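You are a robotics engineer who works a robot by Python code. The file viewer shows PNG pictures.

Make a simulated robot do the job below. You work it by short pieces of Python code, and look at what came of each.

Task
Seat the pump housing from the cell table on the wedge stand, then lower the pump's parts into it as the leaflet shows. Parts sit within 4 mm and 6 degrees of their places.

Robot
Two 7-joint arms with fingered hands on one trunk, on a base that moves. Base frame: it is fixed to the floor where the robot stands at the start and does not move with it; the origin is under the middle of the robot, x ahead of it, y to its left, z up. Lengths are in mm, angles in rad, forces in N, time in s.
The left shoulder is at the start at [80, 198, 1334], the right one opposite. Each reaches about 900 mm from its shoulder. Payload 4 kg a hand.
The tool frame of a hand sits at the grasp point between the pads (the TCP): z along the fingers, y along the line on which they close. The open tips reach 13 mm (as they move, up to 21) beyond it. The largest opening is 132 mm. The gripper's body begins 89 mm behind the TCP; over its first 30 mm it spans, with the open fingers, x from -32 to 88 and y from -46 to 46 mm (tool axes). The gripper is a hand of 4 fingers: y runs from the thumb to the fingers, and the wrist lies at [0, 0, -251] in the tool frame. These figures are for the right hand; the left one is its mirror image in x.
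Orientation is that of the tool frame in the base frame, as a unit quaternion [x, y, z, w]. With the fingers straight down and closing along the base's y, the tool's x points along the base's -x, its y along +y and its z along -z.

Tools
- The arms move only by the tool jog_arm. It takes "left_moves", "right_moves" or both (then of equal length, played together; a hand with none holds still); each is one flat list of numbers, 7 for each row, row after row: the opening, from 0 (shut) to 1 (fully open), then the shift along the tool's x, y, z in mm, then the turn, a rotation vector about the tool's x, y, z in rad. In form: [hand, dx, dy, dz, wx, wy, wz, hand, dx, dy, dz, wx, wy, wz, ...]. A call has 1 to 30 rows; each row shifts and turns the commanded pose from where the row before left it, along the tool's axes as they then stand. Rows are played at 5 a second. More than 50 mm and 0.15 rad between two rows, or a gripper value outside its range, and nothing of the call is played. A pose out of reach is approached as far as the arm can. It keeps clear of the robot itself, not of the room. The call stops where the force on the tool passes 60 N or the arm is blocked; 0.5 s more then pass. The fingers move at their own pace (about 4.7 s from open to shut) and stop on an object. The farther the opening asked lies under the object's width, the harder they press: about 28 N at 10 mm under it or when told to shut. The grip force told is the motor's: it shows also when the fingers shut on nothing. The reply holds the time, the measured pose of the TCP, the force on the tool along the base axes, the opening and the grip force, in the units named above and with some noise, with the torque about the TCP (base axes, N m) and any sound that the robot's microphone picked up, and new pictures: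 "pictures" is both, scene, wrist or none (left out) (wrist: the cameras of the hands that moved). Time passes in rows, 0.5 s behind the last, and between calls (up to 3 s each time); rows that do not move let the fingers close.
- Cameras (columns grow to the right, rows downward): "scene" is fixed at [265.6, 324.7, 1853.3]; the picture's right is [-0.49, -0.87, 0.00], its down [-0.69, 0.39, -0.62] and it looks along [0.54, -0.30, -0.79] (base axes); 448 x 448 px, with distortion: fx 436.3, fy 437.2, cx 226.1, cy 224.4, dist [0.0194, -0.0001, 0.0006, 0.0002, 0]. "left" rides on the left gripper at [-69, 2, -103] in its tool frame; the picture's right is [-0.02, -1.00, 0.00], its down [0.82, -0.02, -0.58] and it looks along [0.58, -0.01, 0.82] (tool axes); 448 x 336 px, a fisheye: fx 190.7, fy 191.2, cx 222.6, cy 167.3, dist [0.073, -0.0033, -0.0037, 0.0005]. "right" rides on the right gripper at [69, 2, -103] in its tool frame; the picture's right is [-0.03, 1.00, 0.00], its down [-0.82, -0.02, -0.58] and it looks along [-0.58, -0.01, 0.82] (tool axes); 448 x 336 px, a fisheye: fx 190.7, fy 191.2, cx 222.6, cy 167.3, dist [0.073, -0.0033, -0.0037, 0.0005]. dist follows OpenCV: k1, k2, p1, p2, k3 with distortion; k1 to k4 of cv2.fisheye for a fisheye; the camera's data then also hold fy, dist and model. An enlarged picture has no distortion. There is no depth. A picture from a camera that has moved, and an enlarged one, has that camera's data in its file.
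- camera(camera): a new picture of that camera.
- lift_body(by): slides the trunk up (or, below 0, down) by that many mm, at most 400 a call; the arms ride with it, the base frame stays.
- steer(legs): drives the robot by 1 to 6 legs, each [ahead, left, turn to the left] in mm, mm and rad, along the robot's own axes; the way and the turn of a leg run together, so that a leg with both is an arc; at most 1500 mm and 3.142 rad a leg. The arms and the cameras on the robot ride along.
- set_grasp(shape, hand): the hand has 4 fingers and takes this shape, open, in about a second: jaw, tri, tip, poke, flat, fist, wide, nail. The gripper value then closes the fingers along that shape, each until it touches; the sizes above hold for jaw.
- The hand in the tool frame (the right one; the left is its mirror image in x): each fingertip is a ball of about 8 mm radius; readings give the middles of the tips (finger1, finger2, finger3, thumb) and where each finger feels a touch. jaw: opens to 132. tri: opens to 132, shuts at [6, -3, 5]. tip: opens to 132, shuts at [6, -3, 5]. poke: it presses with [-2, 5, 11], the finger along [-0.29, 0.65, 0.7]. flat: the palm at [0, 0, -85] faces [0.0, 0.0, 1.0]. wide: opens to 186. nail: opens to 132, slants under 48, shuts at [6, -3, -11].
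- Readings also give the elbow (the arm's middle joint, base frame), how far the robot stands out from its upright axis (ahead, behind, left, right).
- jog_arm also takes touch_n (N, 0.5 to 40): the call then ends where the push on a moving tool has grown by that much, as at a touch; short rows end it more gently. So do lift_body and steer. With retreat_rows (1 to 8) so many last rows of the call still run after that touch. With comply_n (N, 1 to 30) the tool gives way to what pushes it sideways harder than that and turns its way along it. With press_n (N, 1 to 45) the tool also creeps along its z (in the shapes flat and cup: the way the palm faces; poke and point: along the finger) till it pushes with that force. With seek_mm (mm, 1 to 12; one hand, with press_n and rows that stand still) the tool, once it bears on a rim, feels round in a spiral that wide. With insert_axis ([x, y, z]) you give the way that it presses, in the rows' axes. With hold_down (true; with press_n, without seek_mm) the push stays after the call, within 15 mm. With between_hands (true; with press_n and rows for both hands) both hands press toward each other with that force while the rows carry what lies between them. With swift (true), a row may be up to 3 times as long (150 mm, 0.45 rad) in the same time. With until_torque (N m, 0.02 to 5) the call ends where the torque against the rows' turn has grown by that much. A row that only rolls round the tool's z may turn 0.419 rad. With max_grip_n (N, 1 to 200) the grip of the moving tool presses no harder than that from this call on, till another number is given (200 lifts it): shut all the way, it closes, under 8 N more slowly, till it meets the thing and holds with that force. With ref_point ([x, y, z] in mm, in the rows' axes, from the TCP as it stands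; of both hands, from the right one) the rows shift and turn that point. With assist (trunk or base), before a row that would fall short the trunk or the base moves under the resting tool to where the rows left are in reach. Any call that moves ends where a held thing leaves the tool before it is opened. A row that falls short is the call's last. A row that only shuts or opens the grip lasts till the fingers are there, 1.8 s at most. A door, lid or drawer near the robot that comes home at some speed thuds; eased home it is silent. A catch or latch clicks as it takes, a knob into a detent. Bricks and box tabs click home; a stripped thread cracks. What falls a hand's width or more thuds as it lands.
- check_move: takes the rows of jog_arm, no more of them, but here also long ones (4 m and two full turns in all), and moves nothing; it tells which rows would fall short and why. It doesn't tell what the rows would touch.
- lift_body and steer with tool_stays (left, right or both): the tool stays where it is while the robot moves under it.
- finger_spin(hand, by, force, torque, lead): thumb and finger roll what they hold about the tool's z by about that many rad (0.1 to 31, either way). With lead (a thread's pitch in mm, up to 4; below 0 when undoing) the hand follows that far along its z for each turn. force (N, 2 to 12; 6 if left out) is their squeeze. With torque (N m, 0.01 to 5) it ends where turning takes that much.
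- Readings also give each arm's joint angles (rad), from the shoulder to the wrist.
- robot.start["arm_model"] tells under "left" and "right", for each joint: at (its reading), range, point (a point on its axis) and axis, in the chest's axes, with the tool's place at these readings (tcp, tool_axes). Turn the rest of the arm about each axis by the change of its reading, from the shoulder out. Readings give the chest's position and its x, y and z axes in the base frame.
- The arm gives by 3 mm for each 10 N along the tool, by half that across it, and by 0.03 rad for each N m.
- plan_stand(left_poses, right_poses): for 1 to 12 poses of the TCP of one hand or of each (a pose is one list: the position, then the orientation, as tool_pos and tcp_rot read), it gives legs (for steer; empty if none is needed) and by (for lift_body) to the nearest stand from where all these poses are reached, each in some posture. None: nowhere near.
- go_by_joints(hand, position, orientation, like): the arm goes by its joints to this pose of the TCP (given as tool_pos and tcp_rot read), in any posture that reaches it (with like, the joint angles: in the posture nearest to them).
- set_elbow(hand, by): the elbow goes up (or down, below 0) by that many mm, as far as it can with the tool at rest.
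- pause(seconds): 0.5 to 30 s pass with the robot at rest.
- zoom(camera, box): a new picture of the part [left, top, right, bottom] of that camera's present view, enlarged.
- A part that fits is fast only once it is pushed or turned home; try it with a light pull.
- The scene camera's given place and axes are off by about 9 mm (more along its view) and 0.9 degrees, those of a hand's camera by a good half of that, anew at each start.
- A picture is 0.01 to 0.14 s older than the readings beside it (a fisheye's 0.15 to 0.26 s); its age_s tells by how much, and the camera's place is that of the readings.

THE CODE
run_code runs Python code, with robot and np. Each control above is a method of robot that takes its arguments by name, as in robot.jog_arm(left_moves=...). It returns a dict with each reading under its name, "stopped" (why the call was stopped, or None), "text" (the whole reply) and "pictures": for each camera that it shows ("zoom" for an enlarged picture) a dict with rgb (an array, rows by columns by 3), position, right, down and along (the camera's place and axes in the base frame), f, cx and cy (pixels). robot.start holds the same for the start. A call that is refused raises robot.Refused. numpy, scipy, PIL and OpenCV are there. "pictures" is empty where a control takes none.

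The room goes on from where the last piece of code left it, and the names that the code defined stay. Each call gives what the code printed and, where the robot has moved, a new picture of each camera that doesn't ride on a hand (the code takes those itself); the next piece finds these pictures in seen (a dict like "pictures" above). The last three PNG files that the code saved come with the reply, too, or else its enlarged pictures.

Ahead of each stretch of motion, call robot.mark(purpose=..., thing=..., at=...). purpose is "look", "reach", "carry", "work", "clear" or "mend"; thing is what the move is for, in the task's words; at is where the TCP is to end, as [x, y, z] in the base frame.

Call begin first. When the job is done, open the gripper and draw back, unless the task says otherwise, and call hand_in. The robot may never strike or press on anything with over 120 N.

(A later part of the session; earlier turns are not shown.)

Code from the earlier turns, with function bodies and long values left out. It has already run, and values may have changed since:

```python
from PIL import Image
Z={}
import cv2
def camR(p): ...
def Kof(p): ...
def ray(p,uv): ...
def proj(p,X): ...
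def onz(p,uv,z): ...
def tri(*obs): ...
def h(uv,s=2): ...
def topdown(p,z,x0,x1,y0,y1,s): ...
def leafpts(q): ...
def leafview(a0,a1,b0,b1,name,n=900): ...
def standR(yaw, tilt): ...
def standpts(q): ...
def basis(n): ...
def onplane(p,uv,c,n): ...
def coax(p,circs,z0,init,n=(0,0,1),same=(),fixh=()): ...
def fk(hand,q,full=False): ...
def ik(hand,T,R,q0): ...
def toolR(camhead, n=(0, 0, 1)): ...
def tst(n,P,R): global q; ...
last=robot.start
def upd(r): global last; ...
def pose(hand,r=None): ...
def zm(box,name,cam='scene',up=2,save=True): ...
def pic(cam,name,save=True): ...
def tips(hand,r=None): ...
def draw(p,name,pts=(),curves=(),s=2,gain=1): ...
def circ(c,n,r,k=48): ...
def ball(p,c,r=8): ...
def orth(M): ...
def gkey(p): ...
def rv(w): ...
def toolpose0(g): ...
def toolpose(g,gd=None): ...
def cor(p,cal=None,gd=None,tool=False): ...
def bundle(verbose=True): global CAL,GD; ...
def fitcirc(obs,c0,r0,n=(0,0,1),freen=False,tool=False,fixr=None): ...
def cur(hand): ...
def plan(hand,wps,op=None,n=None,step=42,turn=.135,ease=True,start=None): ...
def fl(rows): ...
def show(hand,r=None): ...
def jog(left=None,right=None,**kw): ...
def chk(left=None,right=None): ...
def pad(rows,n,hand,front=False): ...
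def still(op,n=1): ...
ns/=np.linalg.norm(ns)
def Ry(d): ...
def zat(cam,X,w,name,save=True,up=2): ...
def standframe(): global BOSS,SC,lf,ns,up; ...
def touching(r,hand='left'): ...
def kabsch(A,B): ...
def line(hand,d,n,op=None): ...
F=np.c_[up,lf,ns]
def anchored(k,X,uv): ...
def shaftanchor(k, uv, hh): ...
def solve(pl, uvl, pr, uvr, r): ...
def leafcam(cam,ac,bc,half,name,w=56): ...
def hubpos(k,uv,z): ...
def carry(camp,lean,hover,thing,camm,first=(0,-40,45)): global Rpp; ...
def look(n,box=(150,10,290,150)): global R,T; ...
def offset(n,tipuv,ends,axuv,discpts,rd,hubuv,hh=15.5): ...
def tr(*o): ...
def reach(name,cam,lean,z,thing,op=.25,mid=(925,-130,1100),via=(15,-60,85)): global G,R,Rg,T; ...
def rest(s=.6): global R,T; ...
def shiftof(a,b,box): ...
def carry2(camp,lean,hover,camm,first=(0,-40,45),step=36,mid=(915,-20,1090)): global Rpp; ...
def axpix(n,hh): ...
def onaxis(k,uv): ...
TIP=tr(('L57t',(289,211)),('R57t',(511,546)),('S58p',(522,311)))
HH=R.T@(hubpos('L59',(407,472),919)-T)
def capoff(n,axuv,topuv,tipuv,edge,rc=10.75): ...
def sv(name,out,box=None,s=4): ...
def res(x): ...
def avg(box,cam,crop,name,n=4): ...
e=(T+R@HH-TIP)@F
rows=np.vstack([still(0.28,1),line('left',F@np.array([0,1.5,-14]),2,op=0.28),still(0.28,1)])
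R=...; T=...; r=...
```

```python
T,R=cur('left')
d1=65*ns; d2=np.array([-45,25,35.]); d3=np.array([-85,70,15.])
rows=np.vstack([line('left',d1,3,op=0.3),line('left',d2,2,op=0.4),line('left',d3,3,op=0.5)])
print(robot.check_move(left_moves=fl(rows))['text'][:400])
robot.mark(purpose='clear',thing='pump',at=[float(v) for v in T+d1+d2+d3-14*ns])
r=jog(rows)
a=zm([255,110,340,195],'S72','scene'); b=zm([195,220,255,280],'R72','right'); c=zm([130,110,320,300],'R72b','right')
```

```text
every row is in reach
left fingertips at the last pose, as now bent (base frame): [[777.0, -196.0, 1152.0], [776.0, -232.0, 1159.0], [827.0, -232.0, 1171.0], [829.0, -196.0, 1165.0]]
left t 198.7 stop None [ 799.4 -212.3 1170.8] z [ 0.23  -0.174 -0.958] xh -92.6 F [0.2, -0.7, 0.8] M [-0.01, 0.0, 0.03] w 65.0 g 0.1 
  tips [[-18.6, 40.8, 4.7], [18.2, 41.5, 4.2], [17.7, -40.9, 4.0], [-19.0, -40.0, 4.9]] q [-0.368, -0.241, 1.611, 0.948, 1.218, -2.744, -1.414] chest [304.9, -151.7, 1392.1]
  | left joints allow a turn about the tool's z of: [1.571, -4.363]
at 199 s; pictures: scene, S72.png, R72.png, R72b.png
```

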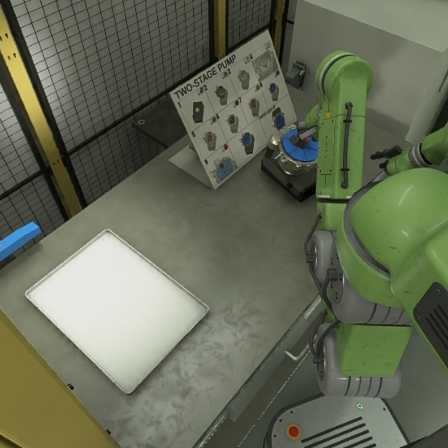

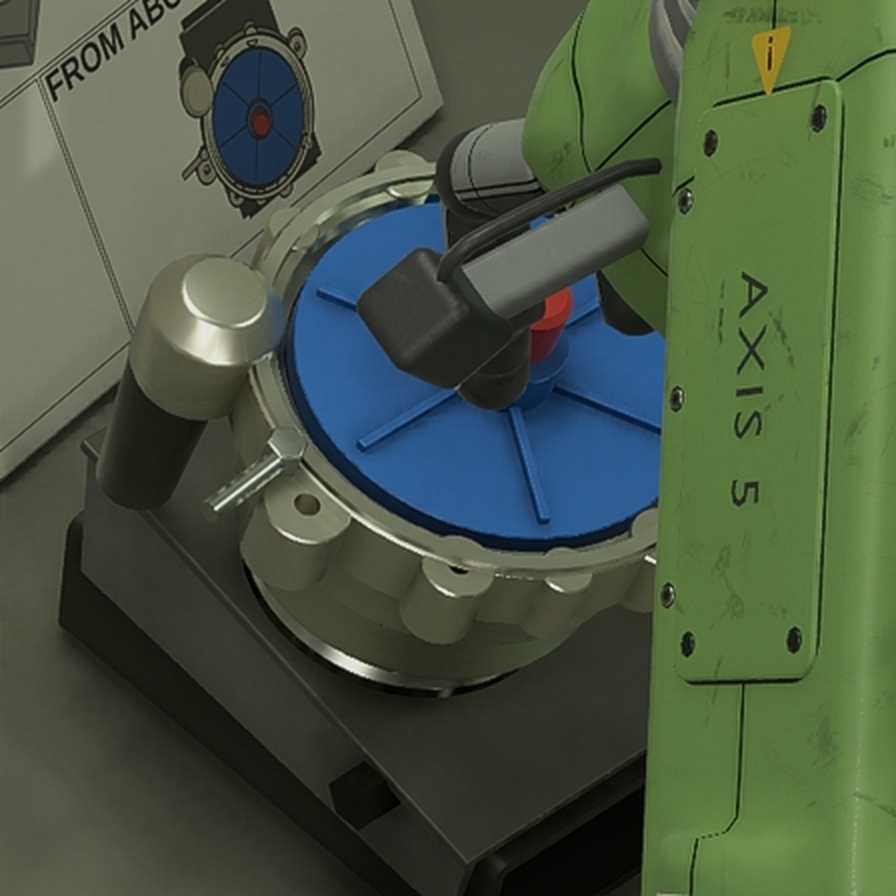

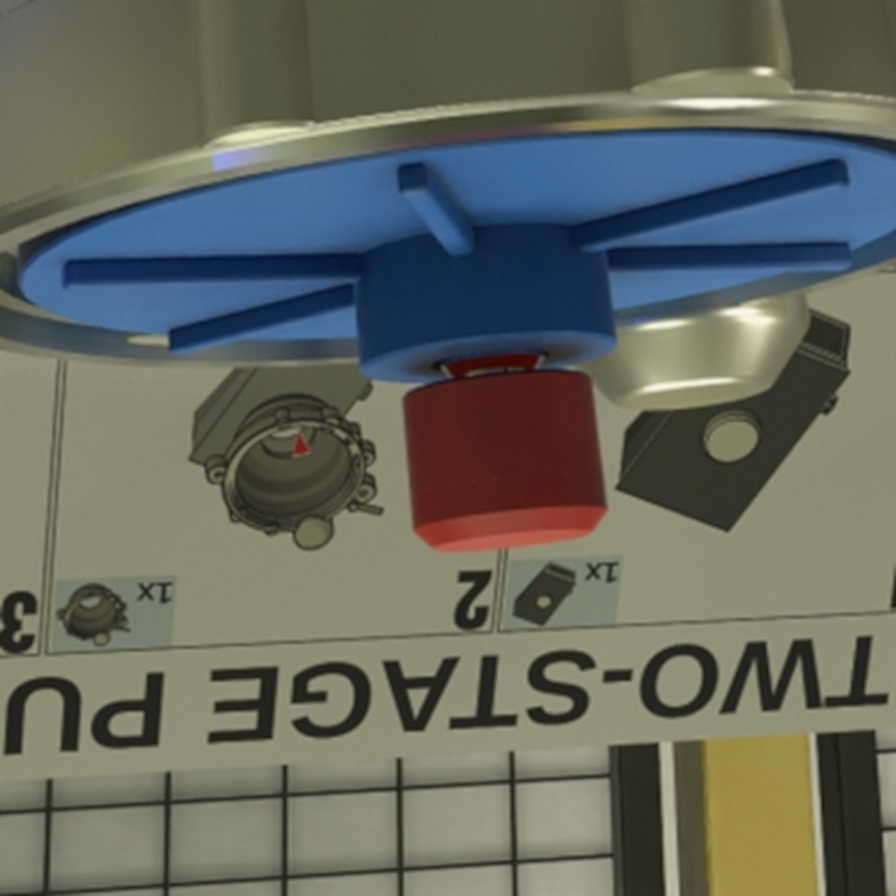

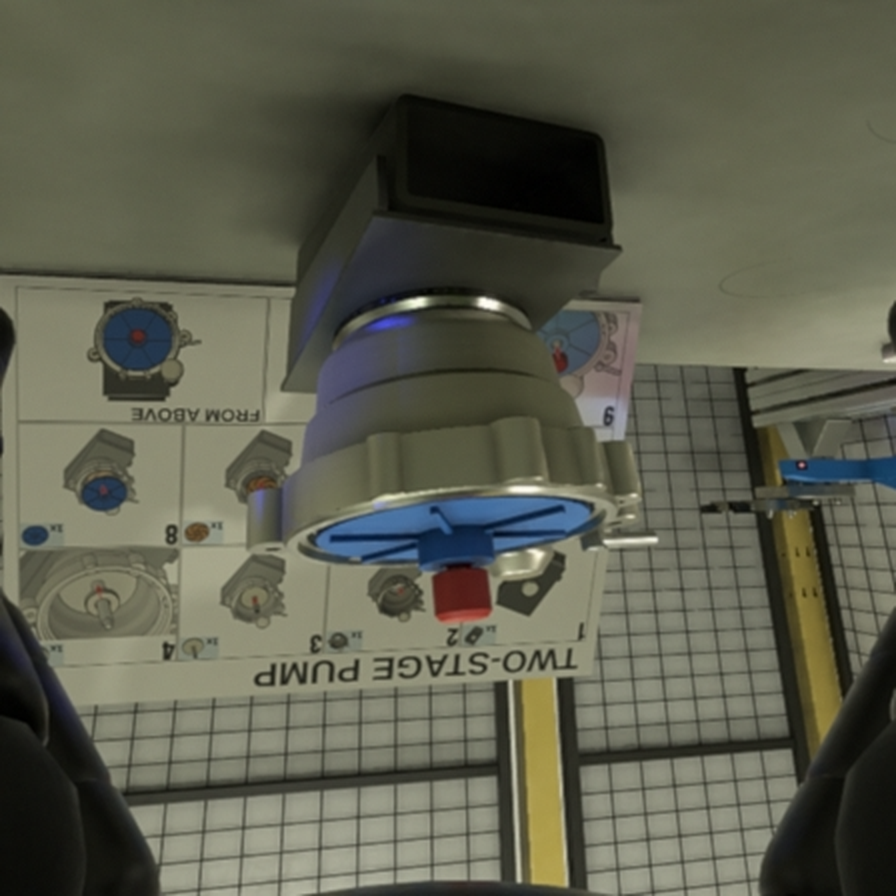

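```python
A=np.asarray(Z['S58p']['rgb']).astype(np.uint8);B=np.asarray(Z['S72']['rgb']).astype(np.uint8)
print(Z['S58p']['f'],Z['S72']['f'])
W=np.hstack([A,B,(A//2+B//2)]);Image.fromarray(W).resize((1792,597),Image.LANCZOS).save('cmp.png')
g=lambda I:cv2.cvtColor(I,cv2.COLOR_RGB2GRAY).astype(np.float32)[130:350,40:180]
print(cv2.phaseCorrelate(g(A),g(B)))
a=zat('left',TIP,120,'L72'); b=zm([0,90,340,430],'S72all','scene')
```

```text
2302.6 2302.6
((-0.030236660323353703, 0.46593373546765804), 0.9845099263132354)
at 199 s; pictures: cmp.png, L72.png, S72all.png
```

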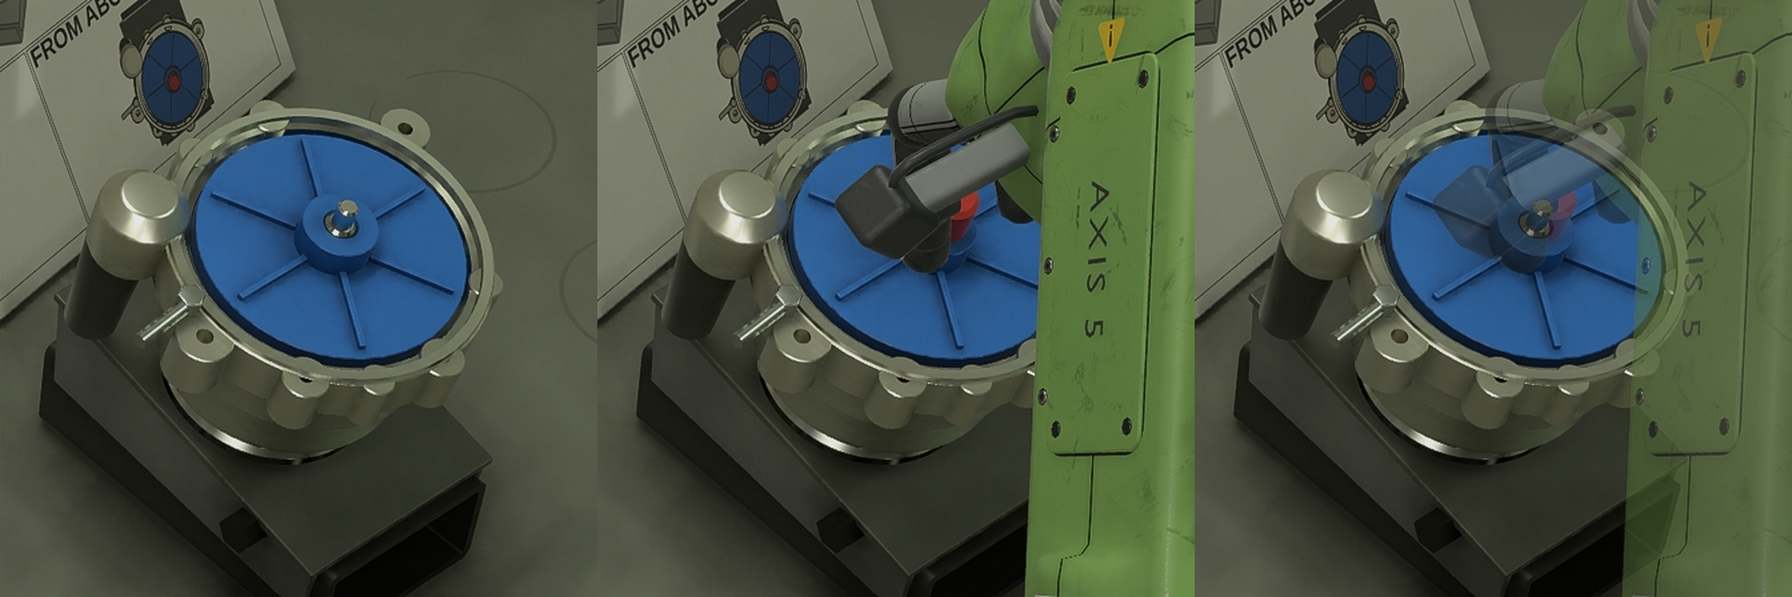

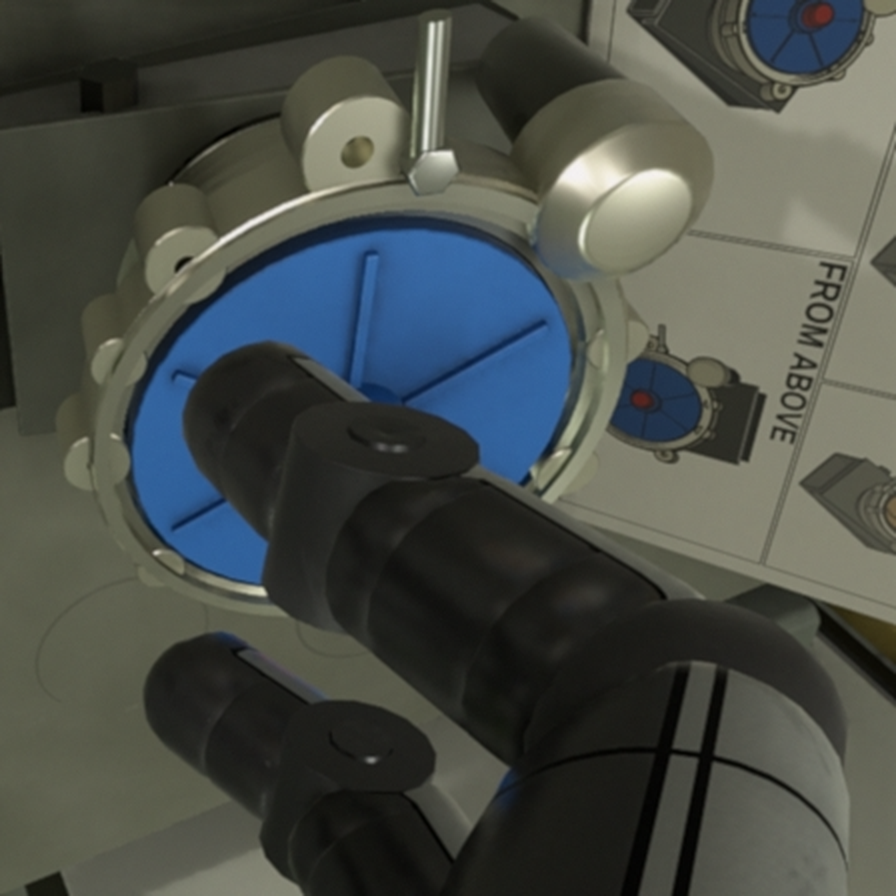

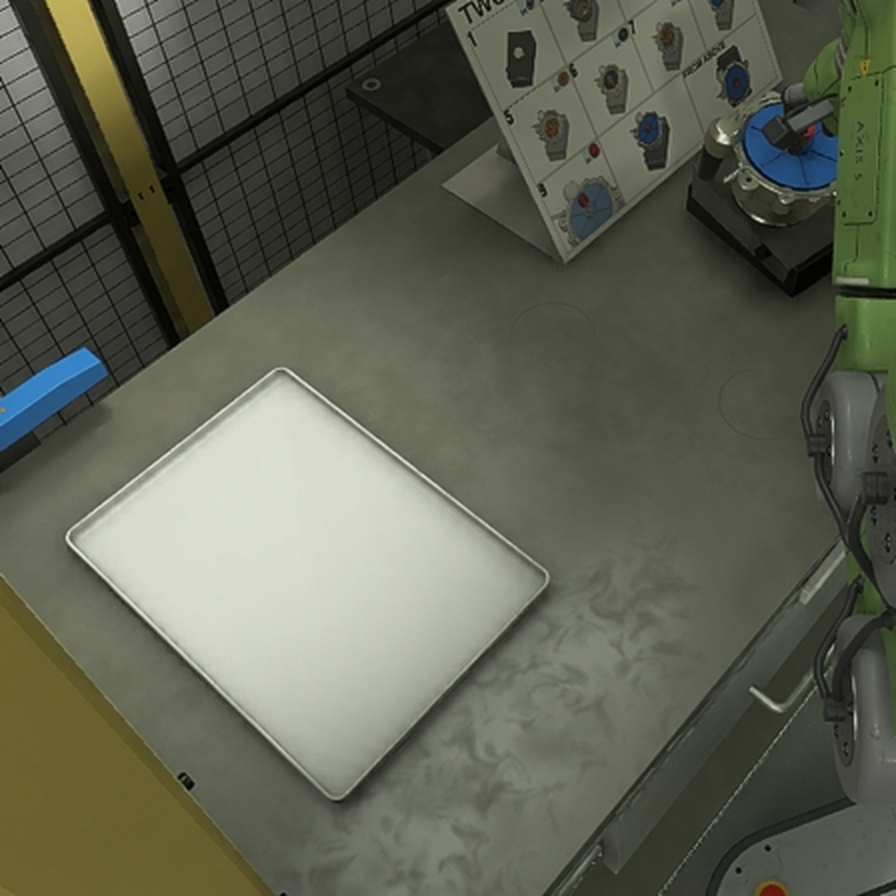

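Request:
hand_in()

```text
Handed in.
```

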